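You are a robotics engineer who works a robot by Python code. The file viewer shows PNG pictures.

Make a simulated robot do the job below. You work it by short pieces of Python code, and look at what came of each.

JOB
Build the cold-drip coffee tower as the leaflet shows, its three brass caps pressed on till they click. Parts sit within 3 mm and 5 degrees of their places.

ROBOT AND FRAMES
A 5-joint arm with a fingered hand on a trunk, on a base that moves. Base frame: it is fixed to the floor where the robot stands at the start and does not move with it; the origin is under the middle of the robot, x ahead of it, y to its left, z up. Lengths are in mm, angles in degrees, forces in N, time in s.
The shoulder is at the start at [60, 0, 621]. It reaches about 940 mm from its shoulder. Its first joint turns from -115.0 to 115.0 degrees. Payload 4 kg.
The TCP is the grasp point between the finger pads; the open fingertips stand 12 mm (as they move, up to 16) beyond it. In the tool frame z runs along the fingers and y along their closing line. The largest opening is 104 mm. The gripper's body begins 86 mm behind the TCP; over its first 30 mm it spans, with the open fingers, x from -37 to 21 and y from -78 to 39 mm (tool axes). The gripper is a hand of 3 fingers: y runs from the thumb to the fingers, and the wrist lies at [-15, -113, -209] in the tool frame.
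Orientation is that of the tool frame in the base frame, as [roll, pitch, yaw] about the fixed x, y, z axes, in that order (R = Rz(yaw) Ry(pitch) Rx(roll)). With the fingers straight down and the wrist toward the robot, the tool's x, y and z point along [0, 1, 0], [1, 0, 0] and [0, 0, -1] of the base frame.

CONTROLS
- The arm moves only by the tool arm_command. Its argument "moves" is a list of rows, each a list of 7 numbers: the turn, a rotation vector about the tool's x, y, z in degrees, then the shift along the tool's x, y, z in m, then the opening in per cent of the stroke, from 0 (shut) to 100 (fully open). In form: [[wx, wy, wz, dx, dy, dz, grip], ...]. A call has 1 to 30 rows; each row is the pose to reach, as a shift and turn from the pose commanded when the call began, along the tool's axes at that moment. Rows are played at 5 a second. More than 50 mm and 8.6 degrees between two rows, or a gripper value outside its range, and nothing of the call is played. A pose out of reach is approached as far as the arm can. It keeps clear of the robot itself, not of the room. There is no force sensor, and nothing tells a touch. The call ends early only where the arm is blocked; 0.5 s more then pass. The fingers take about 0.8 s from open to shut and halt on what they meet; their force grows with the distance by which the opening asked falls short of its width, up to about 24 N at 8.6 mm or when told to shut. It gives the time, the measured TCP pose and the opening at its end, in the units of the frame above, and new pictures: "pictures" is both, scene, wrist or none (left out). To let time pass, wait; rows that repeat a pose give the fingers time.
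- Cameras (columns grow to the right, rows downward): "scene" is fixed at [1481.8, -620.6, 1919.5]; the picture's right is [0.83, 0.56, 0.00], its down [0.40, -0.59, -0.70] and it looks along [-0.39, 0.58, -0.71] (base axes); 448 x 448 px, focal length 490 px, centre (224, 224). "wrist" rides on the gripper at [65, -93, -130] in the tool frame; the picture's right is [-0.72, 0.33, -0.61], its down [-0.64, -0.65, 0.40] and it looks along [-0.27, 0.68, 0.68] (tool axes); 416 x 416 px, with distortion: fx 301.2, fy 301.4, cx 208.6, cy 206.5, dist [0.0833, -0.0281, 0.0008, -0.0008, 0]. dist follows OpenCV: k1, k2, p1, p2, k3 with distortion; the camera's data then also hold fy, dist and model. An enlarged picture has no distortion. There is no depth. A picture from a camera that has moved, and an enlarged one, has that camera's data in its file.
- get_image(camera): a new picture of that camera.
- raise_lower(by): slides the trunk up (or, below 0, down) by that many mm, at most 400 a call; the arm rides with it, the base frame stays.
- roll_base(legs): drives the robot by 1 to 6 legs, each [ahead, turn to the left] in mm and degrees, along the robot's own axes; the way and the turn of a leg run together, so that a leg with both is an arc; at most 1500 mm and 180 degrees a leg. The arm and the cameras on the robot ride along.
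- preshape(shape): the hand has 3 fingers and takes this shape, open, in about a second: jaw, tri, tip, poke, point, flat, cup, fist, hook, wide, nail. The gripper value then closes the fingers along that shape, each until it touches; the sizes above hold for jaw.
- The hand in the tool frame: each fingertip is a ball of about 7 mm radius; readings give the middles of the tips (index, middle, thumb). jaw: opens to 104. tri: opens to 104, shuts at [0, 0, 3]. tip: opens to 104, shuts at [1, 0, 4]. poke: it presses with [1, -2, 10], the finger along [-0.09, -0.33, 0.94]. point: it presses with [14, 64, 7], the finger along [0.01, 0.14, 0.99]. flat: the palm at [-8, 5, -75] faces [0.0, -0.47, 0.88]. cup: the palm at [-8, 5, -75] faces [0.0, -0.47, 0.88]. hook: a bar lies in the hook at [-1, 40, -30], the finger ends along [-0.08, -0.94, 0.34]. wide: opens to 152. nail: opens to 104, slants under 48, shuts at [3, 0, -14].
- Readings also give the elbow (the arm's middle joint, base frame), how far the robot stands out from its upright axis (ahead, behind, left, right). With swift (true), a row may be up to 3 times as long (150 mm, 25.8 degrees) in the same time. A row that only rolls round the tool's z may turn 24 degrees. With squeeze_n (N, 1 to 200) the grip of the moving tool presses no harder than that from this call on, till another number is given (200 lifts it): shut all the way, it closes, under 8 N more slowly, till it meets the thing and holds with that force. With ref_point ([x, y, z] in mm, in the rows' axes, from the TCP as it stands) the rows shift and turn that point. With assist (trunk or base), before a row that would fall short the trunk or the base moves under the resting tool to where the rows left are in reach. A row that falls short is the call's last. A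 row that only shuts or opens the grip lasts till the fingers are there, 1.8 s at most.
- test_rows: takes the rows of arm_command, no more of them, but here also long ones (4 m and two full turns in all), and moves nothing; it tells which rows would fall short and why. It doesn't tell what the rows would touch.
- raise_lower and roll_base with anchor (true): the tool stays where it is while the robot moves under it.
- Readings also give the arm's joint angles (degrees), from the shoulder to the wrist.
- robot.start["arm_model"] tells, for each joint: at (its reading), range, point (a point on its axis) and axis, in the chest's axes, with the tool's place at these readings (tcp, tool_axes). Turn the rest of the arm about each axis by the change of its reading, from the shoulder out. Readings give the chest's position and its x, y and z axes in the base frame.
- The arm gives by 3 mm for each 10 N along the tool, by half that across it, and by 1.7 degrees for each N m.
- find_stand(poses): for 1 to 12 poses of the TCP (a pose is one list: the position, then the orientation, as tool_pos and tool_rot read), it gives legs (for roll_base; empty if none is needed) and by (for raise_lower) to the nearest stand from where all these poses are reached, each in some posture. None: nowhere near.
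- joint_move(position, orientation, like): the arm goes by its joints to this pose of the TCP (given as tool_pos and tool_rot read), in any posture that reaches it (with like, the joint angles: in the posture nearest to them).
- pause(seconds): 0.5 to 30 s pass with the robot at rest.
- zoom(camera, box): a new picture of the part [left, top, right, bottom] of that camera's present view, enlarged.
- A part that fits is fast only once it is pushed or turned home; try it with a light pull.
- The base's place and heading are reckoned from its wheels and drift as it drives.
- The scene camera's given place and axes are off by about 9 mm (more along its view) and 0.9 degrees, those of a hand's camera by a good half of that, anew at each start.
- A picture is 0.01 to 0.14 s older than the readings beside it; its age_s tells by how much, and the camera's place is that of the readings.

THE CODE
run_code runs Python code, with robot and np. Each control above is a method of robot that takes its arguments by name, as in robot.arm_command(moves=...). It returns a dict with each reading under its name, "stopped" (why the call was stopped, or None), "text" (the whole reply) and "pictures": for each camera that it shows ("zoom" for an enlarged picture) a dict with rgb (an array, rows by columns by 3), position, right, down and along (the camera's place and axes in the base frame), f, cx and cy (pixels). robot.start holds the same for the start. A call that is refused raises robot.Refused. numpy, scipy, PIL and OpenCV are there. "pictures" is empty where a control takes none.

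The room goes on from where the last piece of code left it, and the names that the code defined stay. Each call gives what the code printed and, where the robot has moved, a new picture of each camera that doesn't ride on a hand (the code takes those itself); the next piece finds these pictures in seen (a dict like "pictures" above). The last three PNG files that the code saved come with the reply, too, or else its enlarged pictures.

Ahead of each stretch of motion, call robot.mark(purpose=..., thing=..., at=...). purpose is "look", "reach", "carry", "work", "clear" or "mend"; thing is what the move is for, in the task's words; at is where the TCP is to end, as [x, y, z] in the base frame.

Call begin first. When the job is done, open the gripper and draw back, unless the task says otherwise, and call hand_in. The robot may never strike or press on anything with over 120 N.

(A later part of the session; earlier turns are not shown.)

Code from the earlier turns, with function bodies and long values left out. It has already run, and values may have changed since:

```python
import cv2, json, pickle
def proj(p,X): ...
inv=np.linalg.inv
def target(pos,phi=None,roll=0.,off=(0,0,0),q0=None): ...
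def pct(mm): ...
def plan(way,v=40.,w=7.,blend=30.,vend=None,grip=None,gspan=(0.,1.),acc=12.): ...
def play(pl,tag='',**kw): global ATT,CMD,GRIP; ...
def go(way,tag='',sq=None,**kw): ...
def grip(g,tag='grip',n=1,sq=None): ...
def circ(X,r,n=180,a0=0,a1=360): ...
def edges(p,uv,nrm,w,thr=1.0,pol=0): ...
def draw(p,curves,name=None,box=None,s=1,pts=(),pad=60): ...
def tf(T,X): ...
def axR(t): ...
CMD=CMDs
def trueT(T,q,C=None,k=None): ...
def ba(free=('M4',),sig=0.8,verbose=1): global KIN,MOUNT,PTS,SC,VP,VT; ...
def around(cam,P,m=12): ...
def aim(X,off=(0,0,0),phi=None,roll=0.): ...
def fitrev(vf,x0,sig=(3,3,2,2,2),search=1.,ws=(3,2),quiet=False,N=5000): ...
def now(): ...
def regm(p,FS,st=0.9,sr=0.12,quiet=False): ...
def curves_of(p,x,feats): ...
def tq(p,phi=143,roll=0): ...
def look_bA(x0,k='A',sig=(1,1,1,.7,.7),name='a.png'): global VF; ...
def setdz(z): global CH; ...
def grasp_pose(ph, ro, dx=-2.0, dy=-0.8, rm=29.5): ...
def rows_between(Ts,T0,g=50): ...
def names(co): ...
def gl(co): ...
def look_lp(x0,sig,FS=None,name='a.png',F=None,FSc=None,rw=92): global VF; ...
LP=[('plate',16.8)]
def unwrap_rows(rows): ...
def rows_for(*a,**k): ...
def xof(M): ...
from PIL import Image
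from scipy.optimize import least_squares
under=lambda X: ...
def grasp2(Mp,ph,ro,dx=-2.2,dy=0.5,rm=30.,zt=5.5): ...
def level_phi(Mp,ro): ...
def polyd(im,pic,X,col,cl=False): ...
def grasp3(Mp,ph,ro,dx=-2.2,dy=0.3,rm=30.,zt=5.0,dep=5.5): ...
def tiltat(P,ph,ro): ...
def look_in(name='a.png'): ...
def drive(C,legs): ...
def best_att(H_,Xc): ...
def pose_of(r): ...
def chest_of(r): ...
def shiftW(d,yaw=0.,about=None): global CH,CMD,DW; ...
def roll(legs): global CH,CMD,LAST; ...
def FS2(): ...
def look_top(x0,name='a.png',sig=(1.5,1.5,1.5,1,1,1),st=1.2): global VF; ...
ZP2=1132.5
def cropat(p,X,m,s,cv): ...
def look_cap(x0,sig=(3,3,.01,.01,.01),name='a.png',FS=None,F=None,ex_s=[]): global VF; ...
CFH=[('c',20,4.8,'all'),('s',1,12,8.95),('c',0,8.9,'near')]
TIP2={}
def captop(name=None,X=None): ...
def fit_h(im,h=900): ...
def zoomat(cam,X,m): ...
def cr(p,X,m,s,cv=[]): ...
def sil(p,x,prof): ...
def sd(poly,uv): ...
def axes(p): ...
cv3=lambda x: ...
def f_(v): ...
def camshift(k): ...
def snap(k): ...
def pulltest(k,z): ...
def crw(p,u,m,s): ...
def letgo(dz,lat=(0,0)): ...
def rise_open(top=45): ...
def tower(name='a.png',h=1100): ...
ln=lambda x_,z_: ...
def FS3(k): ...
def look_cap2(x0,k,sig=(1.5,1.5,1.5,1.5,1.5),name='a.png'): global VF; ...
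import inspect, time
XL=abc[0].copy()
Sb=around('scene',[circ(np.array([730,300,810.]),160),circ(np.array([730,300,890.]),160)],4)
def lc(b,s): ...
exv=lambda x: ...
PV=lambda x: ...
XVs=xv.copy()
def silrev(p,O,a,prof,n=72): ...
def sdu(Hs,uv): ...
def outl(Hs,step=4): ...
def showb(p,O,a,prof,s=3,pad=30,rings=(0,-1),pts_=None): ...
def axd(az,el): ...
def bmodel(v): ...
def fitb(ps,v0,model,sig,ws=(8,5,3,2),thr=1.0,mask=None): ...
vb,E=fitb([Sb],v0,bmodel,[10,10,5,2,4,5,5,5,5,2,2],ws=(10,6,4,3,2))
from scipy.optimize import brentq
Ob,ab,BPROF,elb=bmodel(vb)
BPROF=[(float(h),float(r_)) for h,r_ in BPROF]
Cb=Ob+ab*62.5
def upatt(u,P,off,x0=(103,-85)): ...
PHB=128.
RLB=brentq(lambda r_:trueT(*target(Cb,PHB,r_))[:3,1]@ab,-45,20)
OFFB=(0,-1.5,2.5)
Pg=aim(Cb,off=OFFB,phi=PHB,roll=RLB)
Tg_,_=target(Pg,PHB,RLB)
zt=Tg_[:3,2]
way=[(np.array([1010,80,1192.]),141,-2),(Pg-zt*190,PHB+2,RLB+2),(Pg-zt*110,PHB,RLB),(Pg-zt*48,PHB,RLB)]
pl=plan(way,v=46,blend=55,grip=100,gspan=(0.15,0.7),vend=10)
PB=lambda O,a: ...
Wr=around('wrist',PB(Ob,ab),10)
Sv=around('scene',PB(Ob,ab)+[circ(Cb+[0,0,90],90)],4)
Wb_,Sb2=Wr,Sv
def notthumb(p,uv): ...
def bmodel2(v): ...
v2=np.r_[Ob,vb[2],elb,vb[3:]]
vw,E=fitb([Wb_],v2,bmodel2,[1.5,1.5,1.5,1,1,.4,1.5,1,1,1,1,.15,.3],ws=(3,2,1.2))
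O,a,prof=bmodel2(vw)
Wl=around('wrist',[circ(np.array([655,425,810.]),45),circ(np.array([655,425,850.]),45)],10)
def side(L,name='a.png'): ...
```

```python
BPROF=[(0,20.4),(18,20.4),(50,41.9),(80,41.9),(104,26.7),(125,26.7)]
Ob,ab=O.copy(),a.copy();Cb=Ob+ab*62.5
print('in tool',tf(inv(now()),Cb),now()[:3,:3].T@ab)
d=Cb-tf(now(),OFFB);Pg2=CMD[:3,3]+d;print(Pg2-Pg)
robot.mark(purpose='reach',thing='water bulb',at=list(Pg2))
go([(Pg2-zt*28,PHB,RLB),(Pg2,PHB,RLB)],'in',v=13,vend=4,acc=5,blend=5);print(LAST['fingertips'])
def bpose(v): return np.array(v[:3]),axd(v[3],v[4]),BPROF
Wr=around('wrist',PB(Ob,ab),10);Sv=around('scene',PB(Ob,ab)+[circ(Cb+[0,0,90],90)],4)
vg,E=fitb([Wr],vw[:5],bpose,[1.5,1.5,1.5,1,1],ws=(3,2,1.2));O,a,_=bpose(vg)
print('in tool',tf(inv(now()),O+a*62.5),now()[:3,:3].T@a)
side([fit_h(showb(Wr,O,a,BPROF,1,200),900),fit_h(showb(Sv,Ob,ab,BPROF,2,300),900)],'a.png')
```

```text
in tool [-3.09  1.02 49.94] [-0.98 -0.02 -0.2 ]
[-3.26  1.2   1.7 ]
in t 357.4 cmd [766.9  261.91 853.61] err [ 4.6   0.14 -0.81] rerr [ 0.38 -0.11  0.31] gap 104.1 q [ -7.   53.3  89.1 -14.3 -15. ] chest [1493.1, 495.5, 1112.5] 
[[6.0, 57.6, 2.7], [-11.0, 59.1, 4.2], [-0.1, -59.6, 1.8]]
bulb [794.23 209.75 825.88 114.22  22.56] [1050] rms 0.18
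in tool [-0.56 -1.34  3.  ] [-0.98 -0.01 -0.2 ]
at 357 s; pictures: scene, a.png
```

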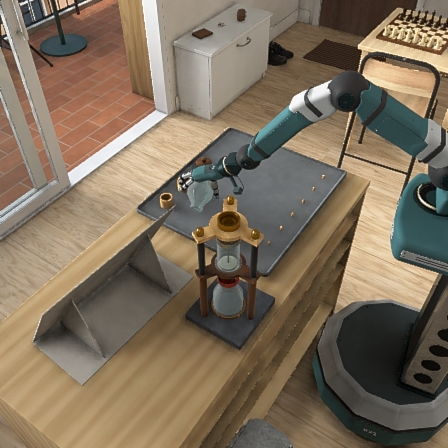

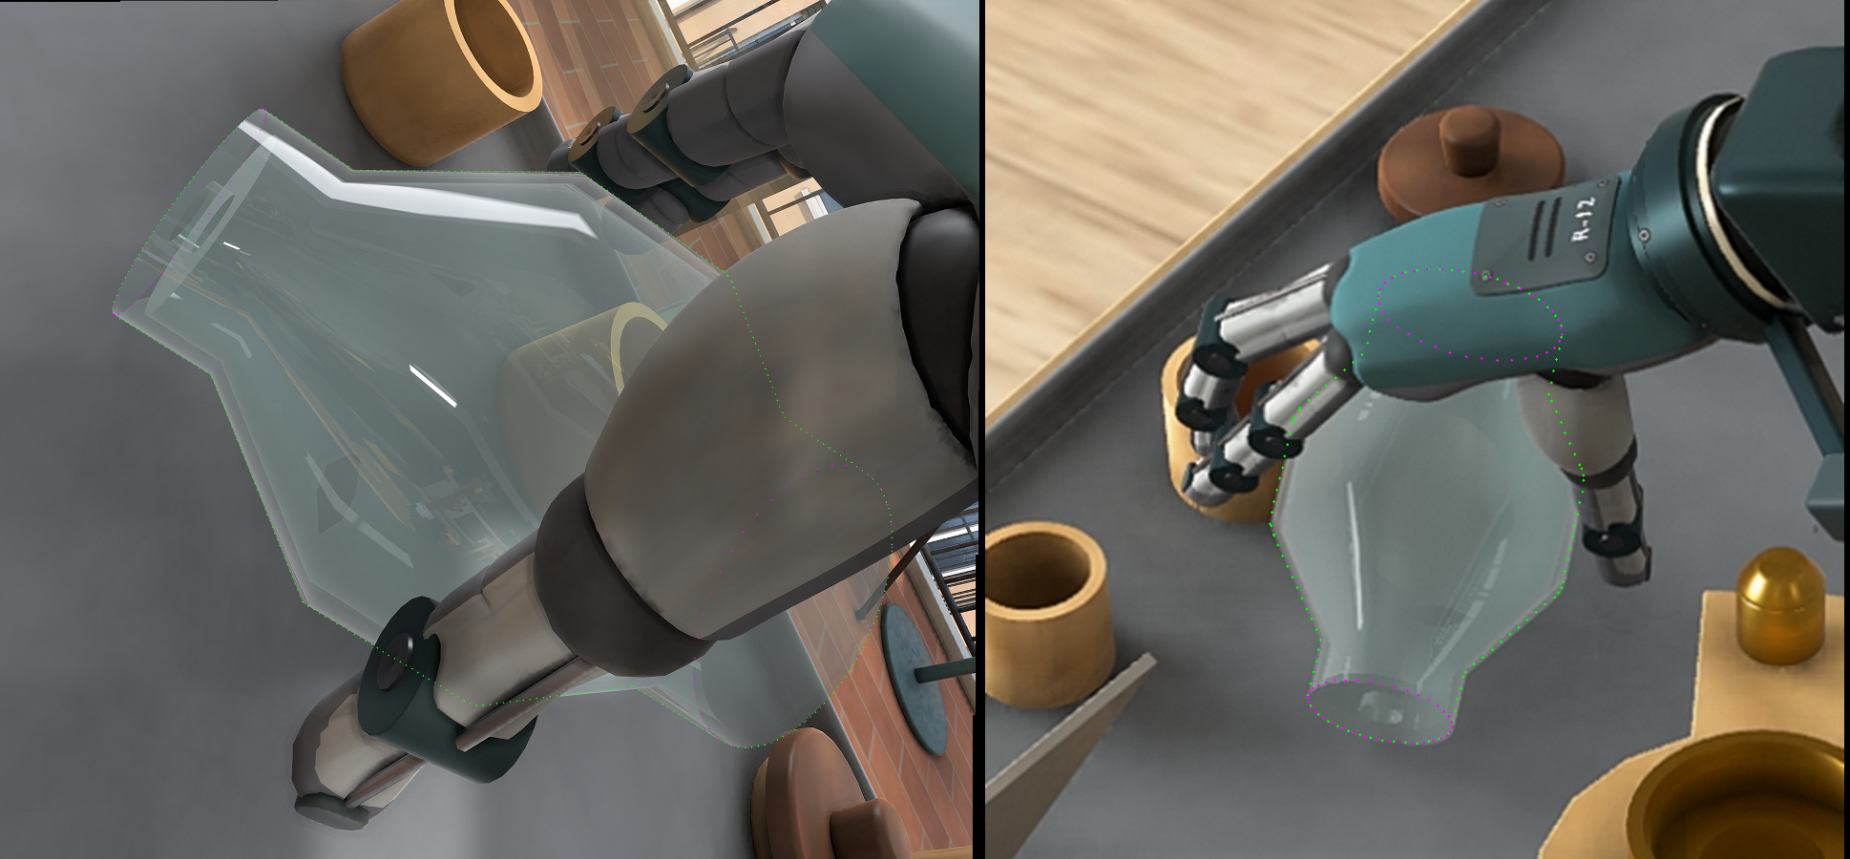

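```python
robot.mark(purpose='reach',thing='water bulb',at=list(CMD[:3,3]+zt*2.3))
go([(CMD[:3,3]+zt*2.3,PHB,RLB)],'deeper',v=3,vend=2,acc=3,grip=pct(95))
grip(0,'close',sq=7.5);print(LAST['fingertips'])
Wr=around('wrist',PB(Ob,ab),10);Sv=around('scene',PB(Ob,ab)+[circ(Cb+[0,0,90],90)],4)
vg,E=fitb([Wr],vg,bpose,[2,2,2,2,2],ws=(4,3,2,1.2));O,a,_=bpose(vg)
print('in tool',tf(inv(now()),O+a*62.5),now()[:3,:3].T@a);Tb=now()
side([fit_h(showb(Wr,O,a,BPROF,1,200),900),fit_h(showb(Sv,Ob,ab,BPROF,2,300),900)],'a.png')
```

```text
deeper t 358.0 cmd [766.2  262.05 851.42] err [ 3.5   2.3  -1.63] rerr [ 0.38 -0.11  0.33] gap 96.5 q [ -6.9  53.6  88.9 -14.4 -15. ] chest [1493.0, 495.5, 1112.5] 
close t 359.5 cmd [766.2  262.05 851.42] err [ 3.5   2.3  -1.83] rerr [ 0.38 -0.11  0.33] gap 79.9 q [ -6.9  53.7  88.9 -14.4 -15. ] chest [1493.0, 495.5, 1112.5] 
tips [[6.0, 47.7, 4.0], [-11.6, 47.5, 3.9], [-0.5, -45.5, 2.6]]
[[6.0, 47.7, 4.0], [-11.6, 47.5, 3.9], [-0.5, -45.5, 2.6]]
bulb [791.95 209.8  825.41 113.55  23.56] [892] rms 0.28
in tool [-0.01  0.78 -0.52] [-0.98 -0.01 -0.22]
at 360 s; pictures: scene, a.png
```

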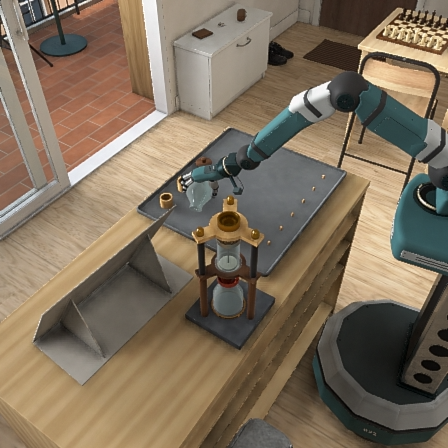

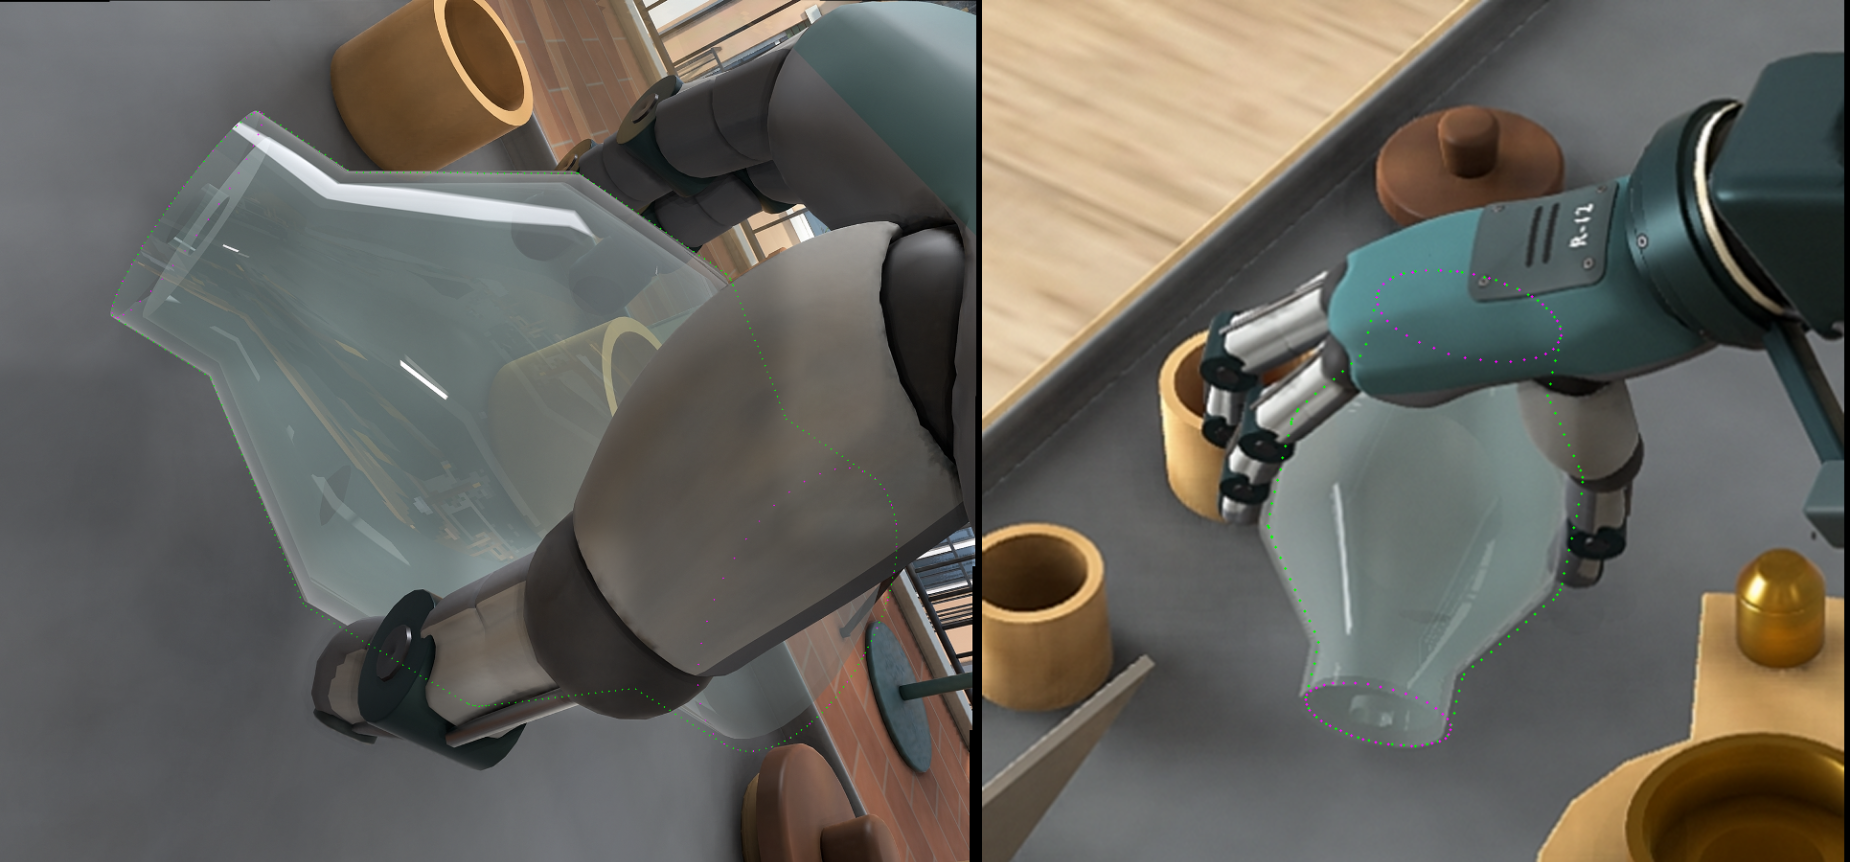

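```python
def fit2(v0,Wr,Sv,sig=(2,2,2,2,2),ws=(4,3,2,1.2),n=2):
    v=np.array(v0,float)
    for i in range(n): v,E=fitb([p for p in (Wr,Sv) if p is not None],v,bpose,sig,ws=ws)
    O,a,_=bpose(v);print('in tool',tf(inv(now()),O+a*62.5),np.round(now()[:3,:3].T@a,3));return v,O,a
vg,O,a=fit2(vg,Wr,Sv,n=1);hb0=tf(inv(now()),O+a*62.5);ub0=now()[:3,:3].T@a
robot.mark(purpose='mend',thing='water bulb',at=list(CMD[:3,3]+[0,0,20]))
P1=CMD[:3,3].copy()
go([(P1+[0,0,20],PHB,RLB)],'lift',v=7,vend=4,acc=2,sq=17);print(LAST['fingertips'])
def bheld(hb,ub):
    T=now();a=T[:3,:3]@ub;O=tf(T,hb)-a*62.5;return np.r_[O,np.degrees(np.arctan2(a[1],a[0])),np.degrees(np.arcsin(a[2]))]
v1=bheld(hb0,ub0);O,a,_=bpose(v1)
Wr=around('wrist',PB(O,a),10);Sv=around('scene',PB(O,a)+[circ(Cb+[0,0,90],90)],4)
v1,O,a=fit2(v1,Wr,Sv);hb1=tf(inv(now()),O+a*62.5);ub1=now()[:3,:3].T@a
side([fit_h(showb(Wr,O,a,BPROF,1,200),900),fit_h(showb(Sv,O,a,BPROF,2,300),900)],'a.png')
```

```text
bulb [791.78 209.66 824.96 114.23  23.46] [929, 11] rms 0.21
in tool [0.07 1.52 0.22] [-0.98 -0.   -0.21]
lift t 361.2 cmd [766.2  262.05 871.42] err [ 5.4   1.2  -0.53] rerr [ 0.07 -0.16  0.15] gap 78.2 q [ -6.9  51.1  89.6 -12.6 -14.7] chest [1492.9, 495.4, 1112.5] 
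[[5.5, 47.0, 4.5], [-11.7, 46.1, 4.2], [-0.1, -45.0, 3.1]]
bulb [791.29 209.52 845.33 114.42  24.68] [965, 12] rms 0.18
bulb [791.2  209.51 845.25 114.37  24.73] [966, 11] rms 0.17
in tool [-0.03  1.78  0.55] [-0.97  0.01 -0.24]
at 361 s; pictures: scene, a.png
```

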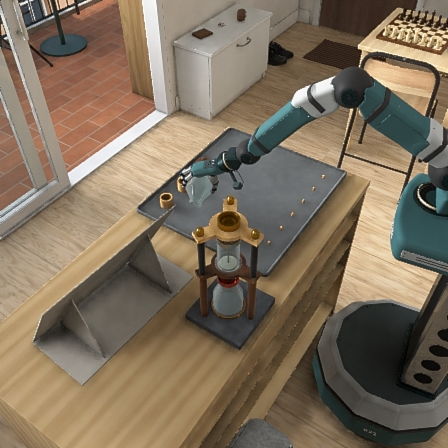

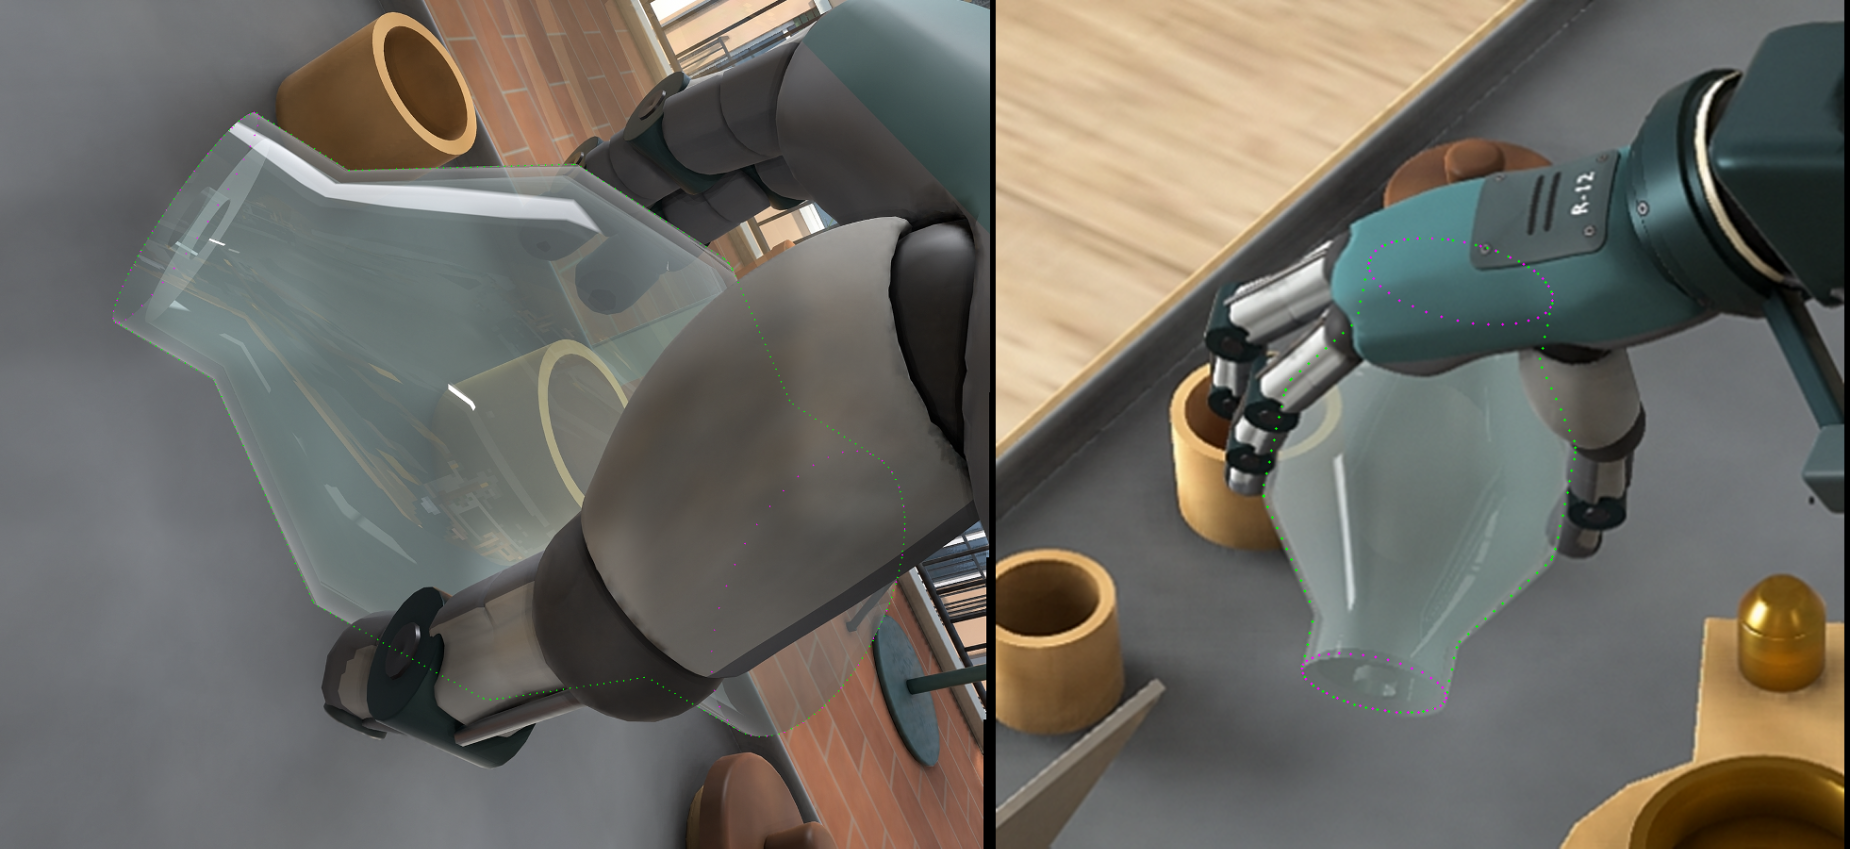

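```python
def fitb(ps,v0,model,sig,ws=(8,5,3,2),thr=1.0,mask=None,wt=None):
    v=np.array(v0,float);v0=v.copy();sig=np.array(sig,float)
    for w in ws:
        E=[]
        for p in ps:
            O,a,prof=model(v)[:3];Hs,_=silrev(p,O,a,prof);Q=outl(Hs,max(3,p['f']/700));sc=p['f']/np.linalg.norm(O-np.array(p['position']))
            uv,ok=edges(p,Q[:,:2],Q[:,2:],max(2.2,w*sc/1.9),thr)
            if mask is not None: ok=ok&mask(p,uv)
            E.append((uv[ok],sc))
        def res(u):
            O,a,prof=model(u)[:3];r=[sdu(silrev(p,O,a,prof)[0],uv)/sc/0.3*np.sqrt(100/max(100,len(uv))) for p,(uv,sc) in zip(ps,E)]
            return np.r_[np.concatenate(r),(u-v0)/sig]
        s_=least_squares(res,v,loss='soft_l1',f_scale=.6,x_scale=sig,jac=lambda u:np.array([(res(u+np.eye(len(u))[i]*.05)-res(u-np.eye(len(u))[i]*.05))/.1 for i in range(len(u))]).T,max_nfev=15);v=s_.x
    print('bulb',np.round(v,2),[len(e[0]) for e in E],'rms',np.round(np.sqrt(np.mean(s_.fun[:-len(v)]**2)),2));return v,E
Pm=np.array([850,262,965.]);(p2,r2),e=upatt(ub1,Pm,hb1);print(p2,r2,e,tq(Pm,p2,r2))
way=[(np.array([785,263,905.]),121,-36),(Pm,p2,r2)]
pl=plan(way,v=20,w=5.5,blend=25,acc=6,vend=4)
print(len(pl[0]));print(robot.test_rows(moves=rows_for(pl[0],pl[1]))['text'][:200])
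for T_,q_ in list(zip(pl[0],pl[3]))[::2]:
    a_=T_[:3,:3]@ub1;print(np.round(T_[:3,3]),np.round(q_),'foot',np.round(tf(T_,hb1)-a_*62.5),'cam',np.round(tf(T_,(68,-105,-145.5))))
```

```text
100.45299862624896 -81.39013447188279 5.06825800212534e-13 (array([-13.,  39., 121., -60., -81.]), np.float64(0.0))
16
every row is in reach
fingertips at the last pose, as now bent (base frame): [[837.0, 215.0, 957.0], [834.0, 217.0, 974.0], [860.0, 304.0, 962.0]]
[768. 262. 874.] [ -7.  50.  90. -13. -16.] foot [790. 211. 846.] cam [933. 247. 971.]
[775. 262. 886.] [ -7.  48.  94. -17. -24.] foot [799. 216. 852.] cam [948. 254. 969.]
[785. 263. 901.] [ -8.  45.  99. -23. -34.] foot [810. 223. 860.] cam [966. 265. 965.]
[796. 263. 915.] [ -9.  43. 104. -30. -44.] foot [820. 231. 867.] cam [983. 277. 958.]
[810. 263. 928.] [-10.  41. 109. -37. -53.] foot [829. 239. 873.] cam [998. 290. 950.]
[823. 262. 940.] [-11.  40. 114. -45. -63.] foot [837. 246. 882.] cam [1011.  302.  943.]
[837. 262. 953.] [-12.  39. 118. -53. -72.] foot [844. 254. 891.] cam [1021.  315.  936.]
[848. 262. 963.] [-13.  39. 121. -59. -80.] foot [848. 259. 900.] cam [1027.  324.  933.]
at 361 s; pictures: scene
```

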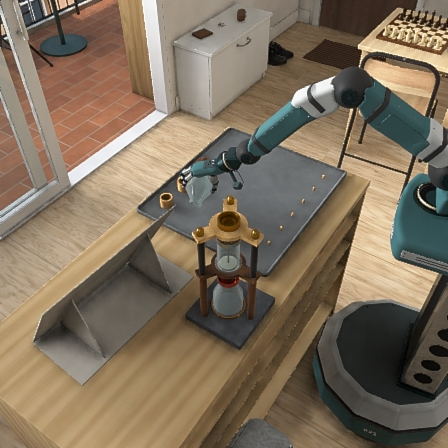

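```python
robot.mark(purpose='mend',thing='water bulb',at=list(Pm))
play(pl,'turn');print(LAST['fingertips'])
def bp2(v): return np.array(v[:3]),axR(v[3:5])[:,2],BPROF
def bheld2(hb,ub):
    T=now();a=T[:3,:3]@ub;O=tf(T,hb)-a*62.5;t=np.degrees(np.cross([0,0,1],a)[:2]);return np.r_[O,t]
def fit3(v0,ps,sig=(2,2,2,2,2),ws=(4,3,2,1.2),n=2,mask=None):
    v=np.array(v0,float)
    for i in range(n): v,E=fitb(ps,v,bp2,sig,ws=ws,mask=mask)
    O,a,_=bp2(v);hb=tf(inv(now()),O+a*62.5);ub=now()[:3,:3].T@a;print('in tool',hb,np.round(ub,3));return v,O,a,hb,ub
v2=bheld2(hb1,ub1);O,a,_=bp2(v2)
Wr=around('wrist',PB(O,a),10);Sv=around('scene',PB(O,a)+[circ(O+a*62,90)],4)
v2,O,a,hb2,ub2=fit3(v2,[Wr],ws=(6,4,3,2,1.2))
side([fit_h(showb(Wr,O,a,BPROF,1,200),900),fit_h(showb(Sv,O,a,BPROF,2,300),900)],'a.png')
```

```text
turn t 364.7 cmd [850. 262. 965.] err [ 4.79  1.4  -1.91] rerr [ 0.16 -0.23  0.05] gap 78.1 q [-12.8  39.6 121.5 -60.4 -81.4] chest [1493.1, 495.4, 1112.5] 
[[5.5, 47.0, 4.5], [-11.7, 46.1, 4.2], [-0.1, -45.0, 3.1]]
bulb [860.24 263.54 900.71   1.25  -4.79] [917] rms 0.28
bulb [861.72 263.98 900.57   1.18  -5.7 ] [878] rms 0.3
in tool [ 1.16 -0.65 -1.51] [-0.99  0.05 -0.15]
at 365 s; pictures: scene, a.png
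```

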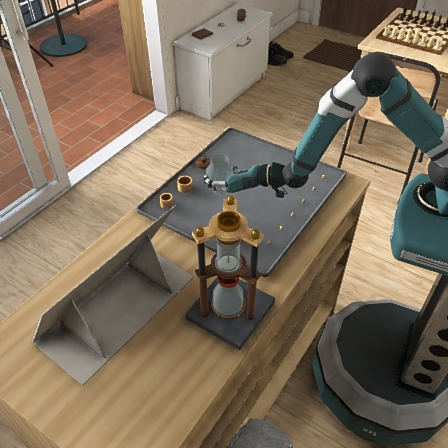

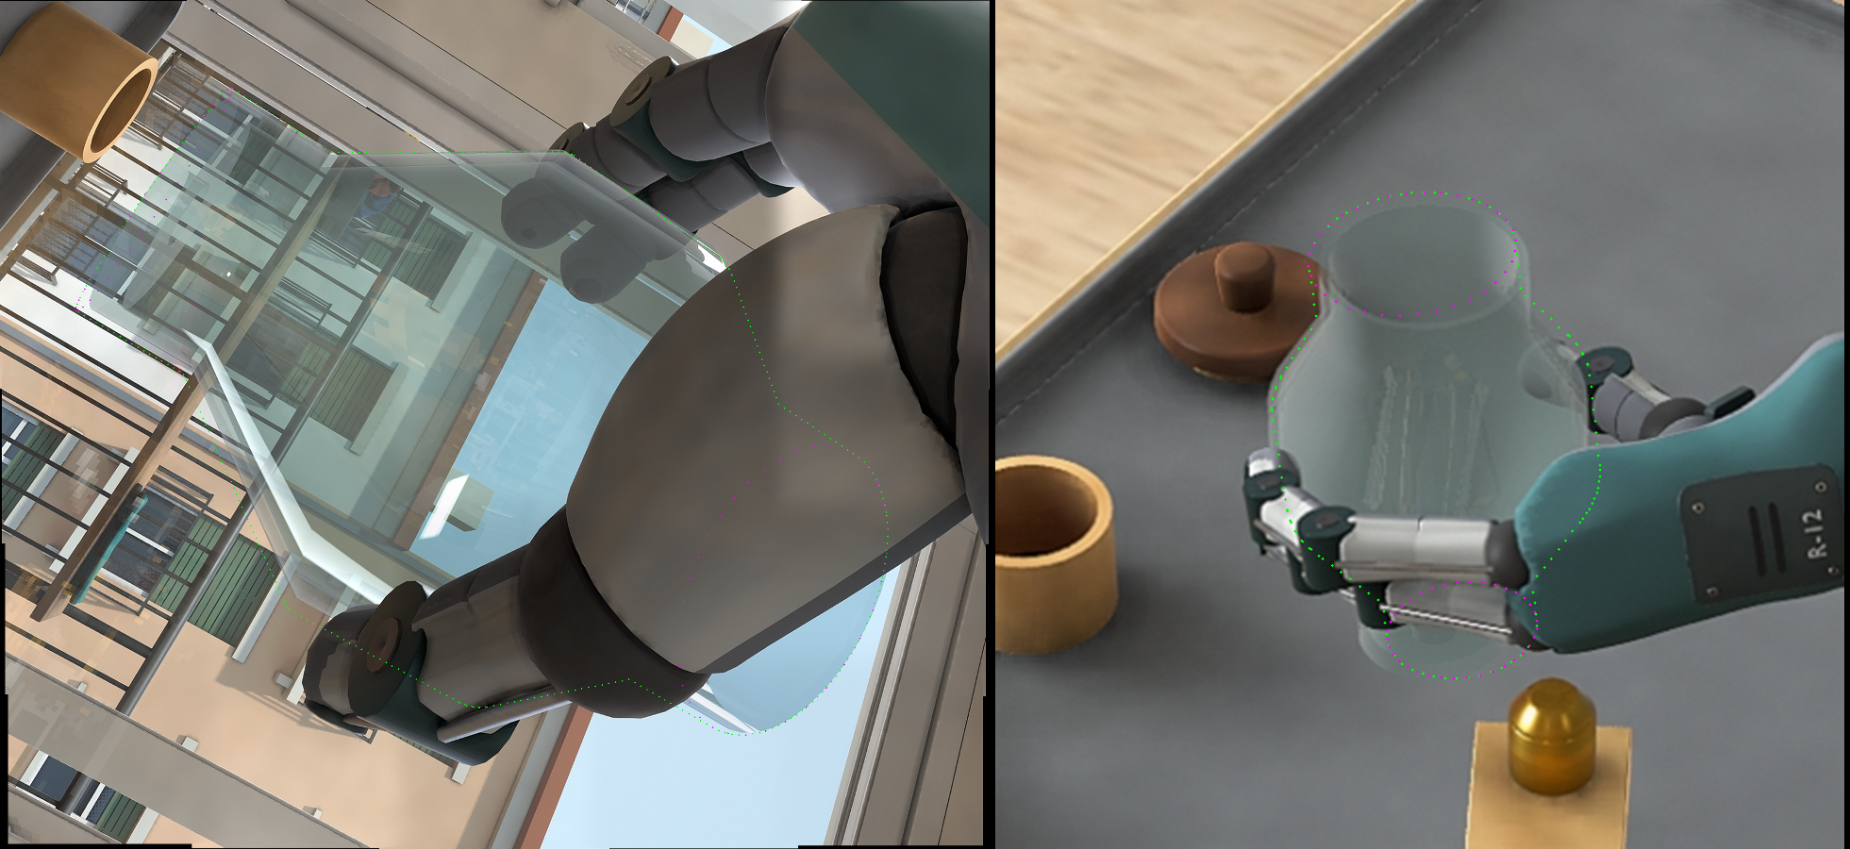

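```python
from scipy.ndimage import map_coordinates as mc_, gaussian_filter as gf_
from scipy.optimize import minimize
def gradsrc(p,s=1.2):
    I=gf_(p['rgb'].astype(np.float32),(s,s,0));gy,gx=np.gradient(I,axis=(0,1));return gx,gy
def limb(p,O,a,prof,per=1.0):
    """points on the straight silhouette lines of each frustum and on the end rims, as segments of samples (uv, normal)"""
    C=np.array(p['position'],float)-O;hc=C@a;e1=C-hc*a;dc=np.linalg.norm(e1);e1/=dc;e2=np.cross(a,e1);segs=[]
    for (h0,r0),(h1,r1) in zip(prof[:-1],prof[1:]):
        if h1==h0: continue
        k=(r1-r0)/(h1-h0);c=(r0+k*(hc-h0))/dc
        if abs(c)>=1: continue
        for s in (-1,1):
            u=c*e1+s*np.sqrt(1-c*c)*e2;hs=np.linspace(h0+1,h1-1,max(4,int((h1-h0)/per)));segs.append(O+np.outer(hs,a)+np.outer(r0+k*(hs-h0),u))
    for h,r_ in (prof[0],prof[-1]):
        for t0 in np.radians(np.arange(-180,180,45)):
            t=np.linspace(t0,t0+np.pi/4,max(6,int(r_*.785/per)));segs.append(O+h*a+r_*(np.outer(np.cos(t),e1)+np.outer(np.sin(t),e2)))
    n=np.cumsum([len(s) for s in segs])[:-1];return np.split(np.array(proj(p,np.vstack(segs))).reshape(-1,2),n)
def bscore(p,G,O,a,prof,M=None,cap=3.):
    segs=limb(p,O,a,prof);U=np.vstack(segs);N=np.vstack([np.gradient(s,axis=0) for s in segs]);N=np.c_[N[:,1],-N[:,0]];N/=np.linalg.norm(N,axis=1)[:,None]+1e-9
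    g=np.stack([mc_(G[0][...,c],U.T[::-1],order=1)*N[:,0]+mc_(G[1][...,c],U.T[::-1],order=1)*N[:,1] for c in range(3)],1)
    g=np.clip(g,-cap,cap)
    if M is not None: g*=mc_(M,U.T[::-1],order=0)[:,None]
    tot=0;i=0
    for s in segs:
        n=len(s);m=max(1,n//8)
        for ch in np.array_split(g[i:i+n],m): tot+=np.linalg.norm(ch.mean(0))*len(ch)
        i+=n
    return tot/len(U)
def fitbs(ps,v0,sig,Ms=None,n=500,seed=0,model=None):
    model=model or bp2;rng=np.random.default_rng(seed);v0=np.array(v0,float);sig=np.array(sig,float);Ms=Ms or [None]*len(ps);best=v0.copy()
    def cen(u):
        a0=model(v0)[1];a1=model(np.r_[v0[:3],v0[3:]+u[3:]])[1];return np.r_[v0[:3]+u[:3]+62.5*(a0-a1),v0[3:]+u[3:]]
    u=np.zeros(5)
    for s_mm,sp in ((.9,1.),(.45,.4),(.2,.15)):
        Gs=[gradsrc(p,max(1.,s_mm*p['f']/np.linalg.norm(v0[:3]-p['position']))) for p in ps]
        caps=[6/max(1.,s_mm*p['f']/np.linalg.norm(v0[:3]-p['position']))/1.5 for p in ps]
        f=lambda u:-sum(bscore(p,G,*model(cen(u)),M,c)/c for p,G,M,c in zip(ps,Gs,Ms,caps))+.002*np.sum((u/sig)**2)
        C=[u]+[u+rng.normal(size=5)*sig*sp*rng.uniform(.3,1) for i in range(int(n*max(sp,.3)))];sc=np.array([f(c) for c in C])
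        rs=[minimize(f,C[i],method='Nelder-Mead',options=dict(maxfev=130,initial_simplex=np.vstack([C[i],C[i]+np.diag(sig*sp*.3)]))) for i in np.argsort(sc)[:3 if sp>.3 else 1]]
        r_=min(rs,key=lambda r:r.fun);u=r_.x
    v=cen(u);O,a,_=model(v);hb=tf(inv(now()),O+a*62.5);ub=now()[:3,:3].T@a
    print('bulb',np.round(v,2),'moved',np.round(u,2),'score',round(-r_.fun,3),'in tool',hb,np.round(ub,3));return v,O,a,hb,ub
v2p=bheld2(hb1,ub1);t_=time.time()
v2,O,a,hb2,ub2=fitbs([Wr],v2p,(1.5,1.5,1.5,2,2),n=300);print(time.time()-t_)
vs_=fitbs([Sv],v2,(1.5,1.5,1.5,2,2),n=200)
side([fit_h(showb(Wr,O,a,BPROF,1,100),900),fit_h(showb(Sv,O,a,BPROF,2,60),900)],'a.png')
```

```text
bulb [854.71 261.2  900.84   0.19  -1.65] moved [ 0.19  0.09 -0.12  0.06 -1.43] score 0.756 in tool [0.12 1.65 0.42] [-0.98  0.02 -0.21]
8.10670804977417
bulb [854.73 260.03 900.02  -0.33  -1.16] moved [ 0.55 -0.6  -0.81 -0.52  0.49] score 0.949 in tool [ 1.07  2.09 -0.05] [-0.98  0.01 -0.22]
at 365 s; pictures: a.png
```

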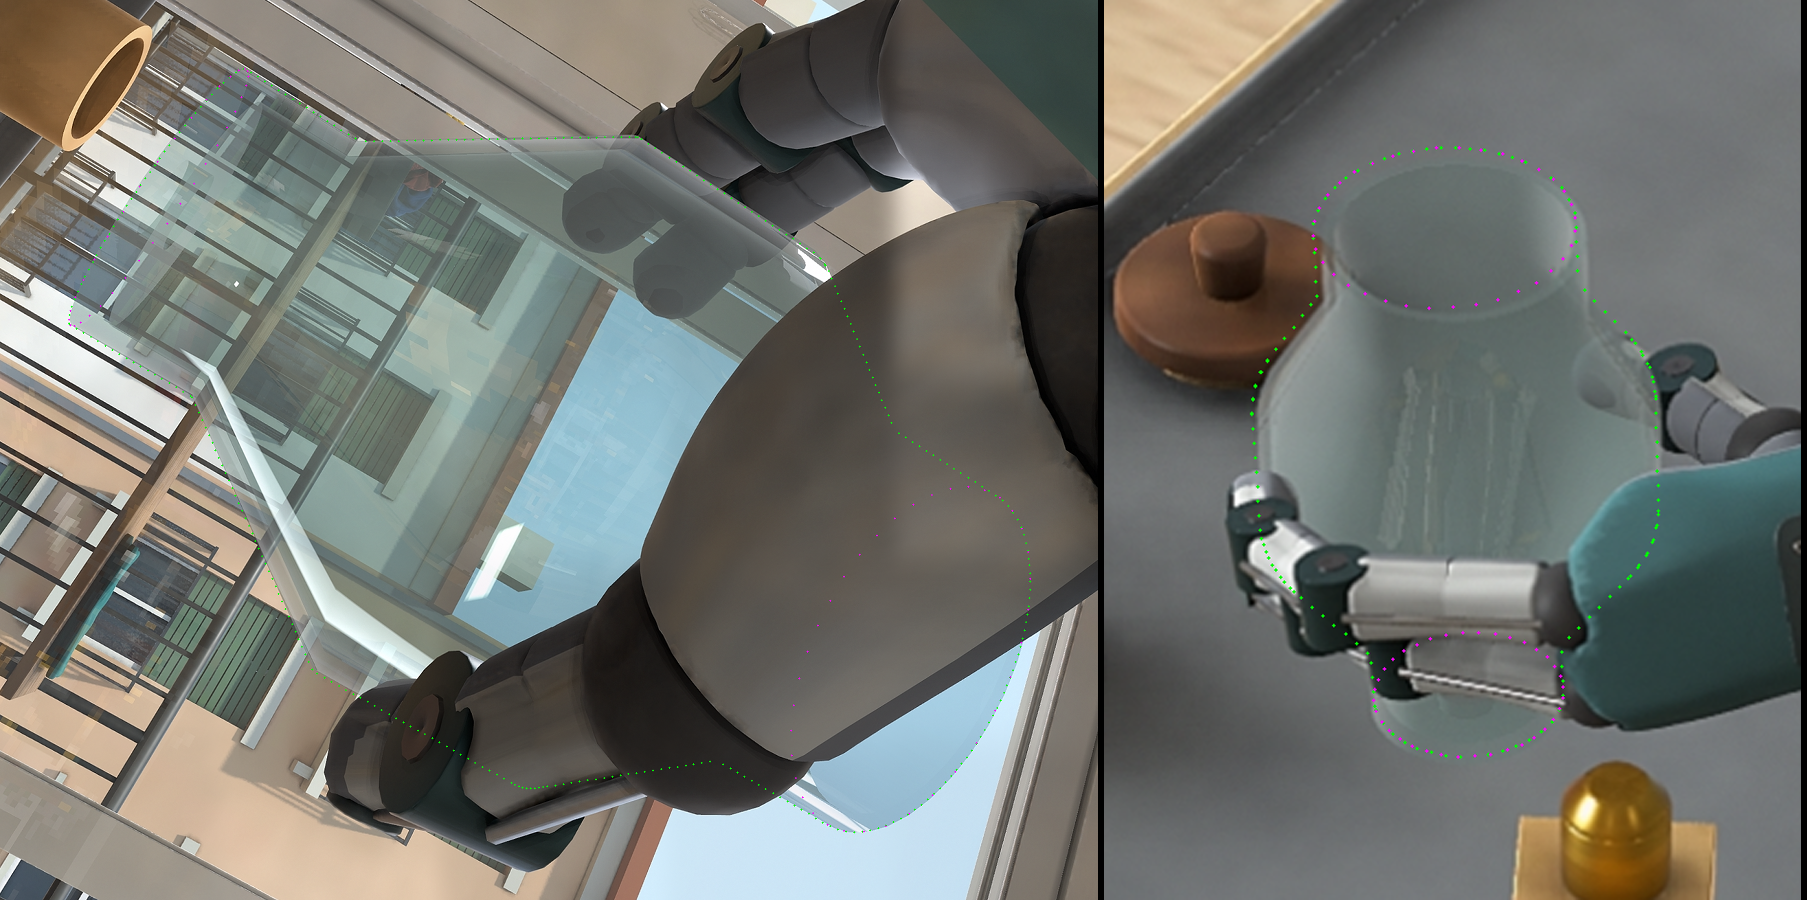

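```python
CUP=XVs[:2]+0.0
Pc=np.r_[CUP,1148.4+12+62.5];(p3,r3),e=upatt(ub2,Pc,hb2);Ph=aim(Pc,off=hb2,phi=p3,roll=r3);print(p3,r3,Ph,tq(Ph,p3,r3))
way=[(np.array([895,215,1120.]),p3,r3),(np.array([985,105,1240.]),p3,r3),(np.r_[Ph[:2]+[-8,9],1242],p3,r3),(Ph,p3,r3)]
pl=plan(way,v=30,w=5,blend=40,acc=5,vend=4)
print(len(pl[0]));print(robot.test_rows(moves=rows_for(pl[0],pl[1]))['text'][:200])
for T_,q_ in list(zip(pl[0],pl[3]))[::2]:
    a_=T_[:3,:3]@ub2;print(np.round(T_[:3,3]),np.round(q_),'foot',np.round(tf(T_,hb2)-a_*62.5),'cam',np.round(tf(T_,(68,-105,-145.5))))
robot.mark(purpose='carry',thing='water bulb',at=list(Ph-[0,0,25]))
play(pl,'carry');print(LAST['fingertips'])
v3=bheld2(hb2,ub2);O,a,_=bp2(v3)
Wr0=around('wrist',PB(O,a)+[circ(XL[:3],86)],10);Sv=around('scene',PB(O,a)+[circ(O+a*62,90),circ(XL[:3],90)],4)
VALo=[('c',0,26,(-100,100)),('c',0,22.5,'all'),('c',-16,26,(-65,65)),('s',-14,-2,26)]
cvs=lambda p:curves_of(p,XL,LP)+curves_of(p,XVs,VALo)
def bcv(p,O,a): return [O+a*h+circ([0,0,0],r_,60)@axR(np.degrees(np.cross([0,0,1],a)[:2])).T for h,r_ in (BPROF[0],BPROF[-1])]
side([fit_h(draw(Wr0,cvs(Wr0)+bcv(Wr0,O,a),pad=60),900),fit_h(draw(Sv,cvs(Sv)+bcv(Sv,O,a),box=[0,0,9999,9999],s=2),900)],'a.png')
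```

```text
99.12963642487584 -81.9210988733881 [1093.45  -26.57 1222.81] (array([-48.,   5., 118., -25., -82.]), np.float64(0.0))
23
every row is in reach
fingertips at the last pose, as now bent (base frame): [[1109.0, -74.0, 1216.0], [1106.0, -74.0, 1233.0], [1075.0, 12.0, 1221.0]]
[851. 261. 970.] [-13.  39. 122. -60. -81.] foot [852. 259. 907.] cam [1029.  325.  937.]
[858. 254. 992.] [-14.  35. 123. -58. -81.] foot [858. 252. 930.] cam [1034.  321.  959.]
[ 869.  242. 1032.] [-15.  28. 125. -54. -82.] foot [870. 240. 969.] cam [1044.  313.  997.]
[ 885.  226. 1085.] [-17.  20. 127. -47. -82.] foot [ 884.  224. 1022.] cam [1056.  304. 1048.]
[ 906.  202. 1133.] [-20.  12. 127. -40. -82.] foot [ 905.  200. 1070.] cam [1073.  289. 1096.]
[ 933.  168. 1171.] [-24.   7. 126. -34. -82.] foot [ 933.  167. 1108.] cam [1094.  267. 1134.]
[ 961.  134. 1209.] [-29.   3. 124. -28. -82.] foot [ 961.  132. 1146.] cam [1114.  244. 1171.]
[ 993.   95. 1237.] [-33.   0. 122. -23. -82.] foot [ 993.   94. 1174.] cam [1135.  218. 1199.]
[1030.   51. 1241.] [-39.   1. 121. -22. -82.] foot [1029.   49. 1178.] cam [1159.  187. 1203.]
[1063.    9. 1241.] [-44.   2. 119. -22. -82.] foot [1063.    8. 1179.] cam [1181.  156. 1204.]
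[1086.  -17. 1234.] [-47.   4. 118. -23. -82.] foot [1086.  -19. 1172.] cam [1195.  136. 1197.]
[1093.  -27. 1223.] [-48.   5. 118. -25. -82.] foot [1093.  -28. 1160.] cam [1200.  129. 1185.]
carry t 369.7 cmd [1093.45  -26.57 1222.81] err [ 3.91 -1.01 -0.72] rerr [ 0.08 -0.11  0.28] gap 78.8 q [-48.3   5.7 118.2 -24.5 -81.8] chest [1493.1, 495.4, 1112.5] 
[[5.5, 47.0, 4.5], [-11.7, 46.1, 4.2], [1.7, -45.2, 2.5]]
at 370 s; pictures: scene, a.png
```

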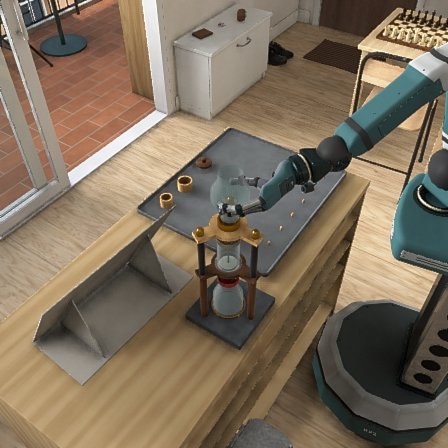

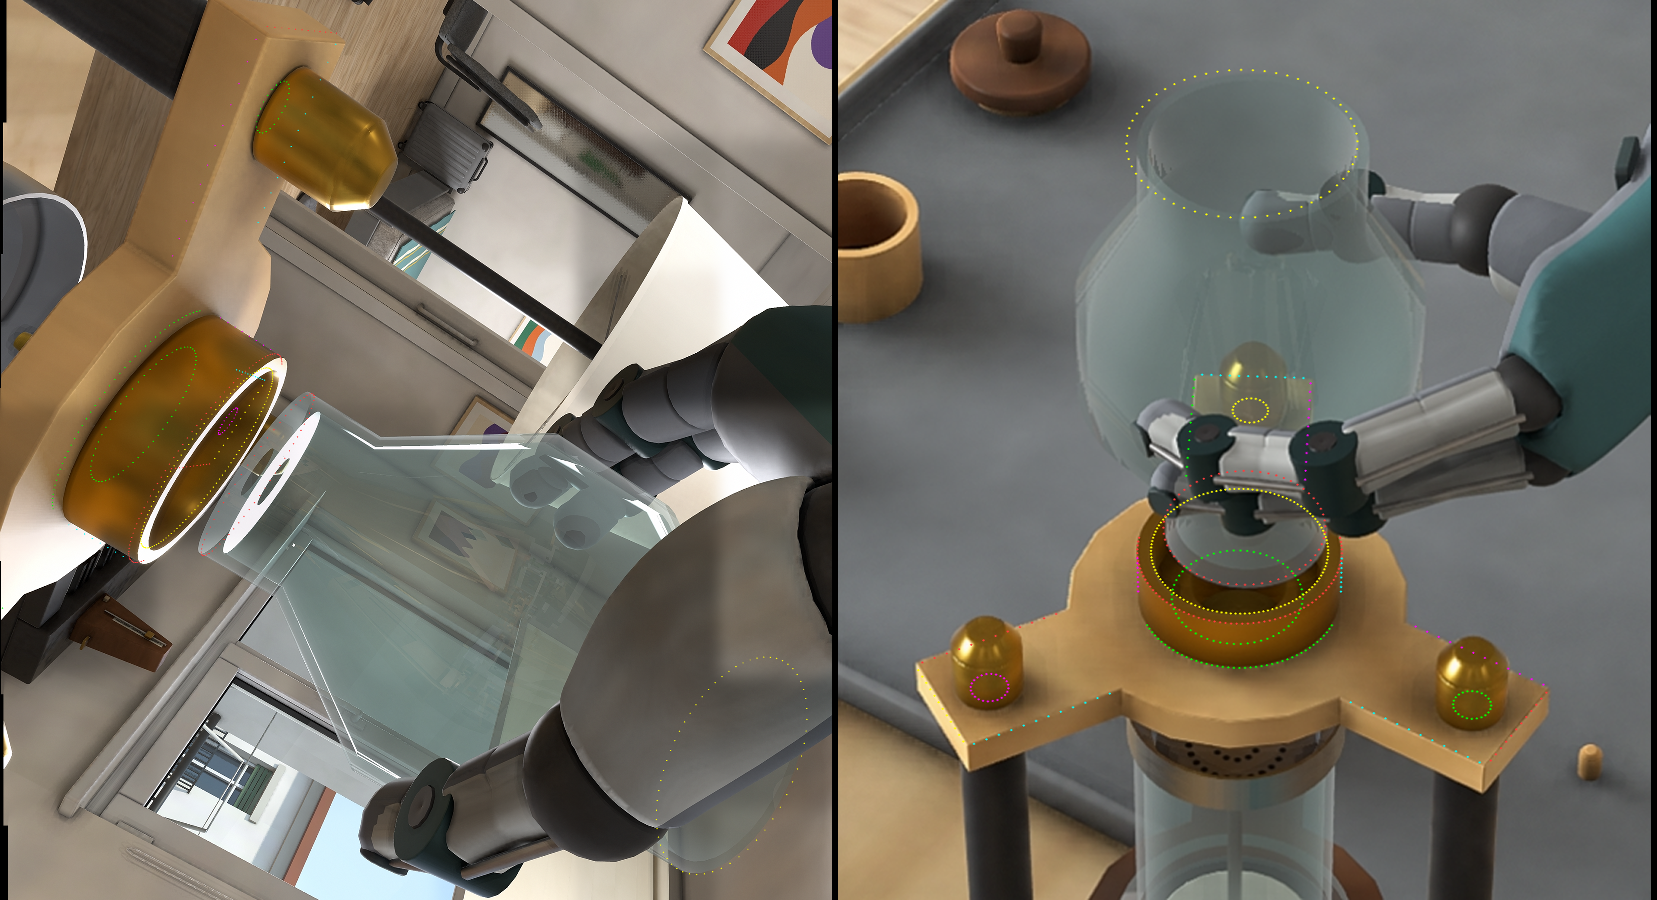

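```python
print(CFH,LP)
VALw=[('c',0,26,'all'),('c',0,22.5,'all'),('c',-16,26,(-65,65)),('s',-14,-2,26)]
xvs=fitrev([(Sv,[('c',0,26,(-100,100)),('c',-16,26,(-65,65)),('s',-14,-2,26)])],XVs,sig=(1,1,.01,.01,.01));xls=fitrev([(Sv,LP)],XL,sig=(1.2,1.2,.01,.2,.2,.8))
capB=fitrev([(Sv,CFH)],np.r_[TIP2['B'][:2],ZP2,0,0],sig=(1.5,1.5,.01,.01,.01));capC=fitrev([(Sv,CFH)],np.r_[TIP2['C'][:2],ZP2,0,0],sig=(1.5,1.5,.01,.01,.01))
FSB=[(np.r_[XVs[:3],0,0],VALw),(capC,CFH),(XL,LP)]
Wr=regm(Wr0,FSB,st=1.5)
cvs=lambda p:[c for xx,ft in FSB for c in curves_of(p,np.array(xx,float),ft)]
def reg_off(Wr,Wr0): return np.array(Wr['position'])-np.array(Wr0['position'])
dreg=reg_off(Wr,Wr0);print(dreg)
vw3=fitbs([Wr],v3+np.r_[dreg,0,0],(1.5,1.5,1.5,2,2),n=300)
vs3=fitbs([Sv],vw3[0],(1.5,1.5,1.5,2,2),n=200)
v3,O,a,hb3,ub3=fitbs([Wr,Sv],vw3[0],(1.5,1.5,1.5,2,2),n=200)
print('foot - cup',O-XVs[:3])
def showb2(p,O,a,ex,s,pad):
    Hs,R=silrev(p,O,a,BPROF);Q=outl(Hs,6)[:,:2];E_=np.vstack([np.array(proj(p,c)).reshape(-1,2) for c in ex]+[R[0][::2],R[-1][::2]])
    A_=np.vstack([Q,np.array(proj(p,circ(XVs[:3]-[0,0,16],30))).reshape(-1,2)]);lo=np.maximum(A_.min(0)-pad,0).astype(int);hi=np.minimum(A_.max(0)+pad,p['rgb'].shape[1::-1]).astype(int)
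    im=cv2.resize(np.ascontiguousarray(p['rgb'][lo[1]:hi[1],lo[0]:hi[0]]),None,fx=s,fy=s,interpolation=cv2.INTER_CUBIC);f=lambda q:tuple(int(round(v)) for v in (q-lo+.5)*s-.5)
    for q in Q: cv2.circle(im,f(q),1,(0,255,0),-1)
    for q in E_: cv2.circle(im,f(q),1,(255,0,255),-1)
    return im
side([fit_h(showb2(Wr,O,a,cvs(Wr),1,150),1000),fit_h(showb2(Sv,O,a,cvs(Sv)[:5],3,20),1000)],'a.png')
```

```text
[('c', 20, 4.8, 'all'), ('s', 1, 12, 8.95), ('c', 0, 8.9, 'near')] [('plate', 16.8)]
fit [1094.29  -27.09 1148.44   -0.17    0.03] ['116/125']
fit [1094.52  -28.06 1132.5    -0.04   -0.04 -117.58] ['70/240']
fit [1061.68  -89.76 1132.5    -0.      0.  ] ['42/69']
fit [1164.3   -25.22 1132.5     0.      0.  ] ['43/69']
  regm [ 0.04  0.01  0.05 -0.68 -0.32 -1.89] 346/549
[ 0.66  1.65 -0.99]
bulb [1097.33  -27.19 1157.06   -0.31   -0.14] moved [ 0.01 -0.22 -0.8  -0.44  0.04] score 0.881 in tool [ 2.1   0.54 -0.33] [-0.98  0.01 -0.22]
bulb [1097.66  -28.62 1158.54   -0.41    0.62] moved [ 1.15 -1.33  1.47 -0.09  0.75] score 1.05 in tool [ 0.82  2.23 -1.2 ] [-0.97  0.01 -0.23]
bulb [1096.73  -27.74 1157.14   -0.52    0.68] moved [ 0.29 -0.32  0.07 -0.21  0.82] score 1.885 in tool [ 2.07  0.95 -0.49] [-0.97  0.01 -0.23]
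foot - cup [ 2.26 -0.61  8.7 ]
at 370 s; pictures: a.png
```

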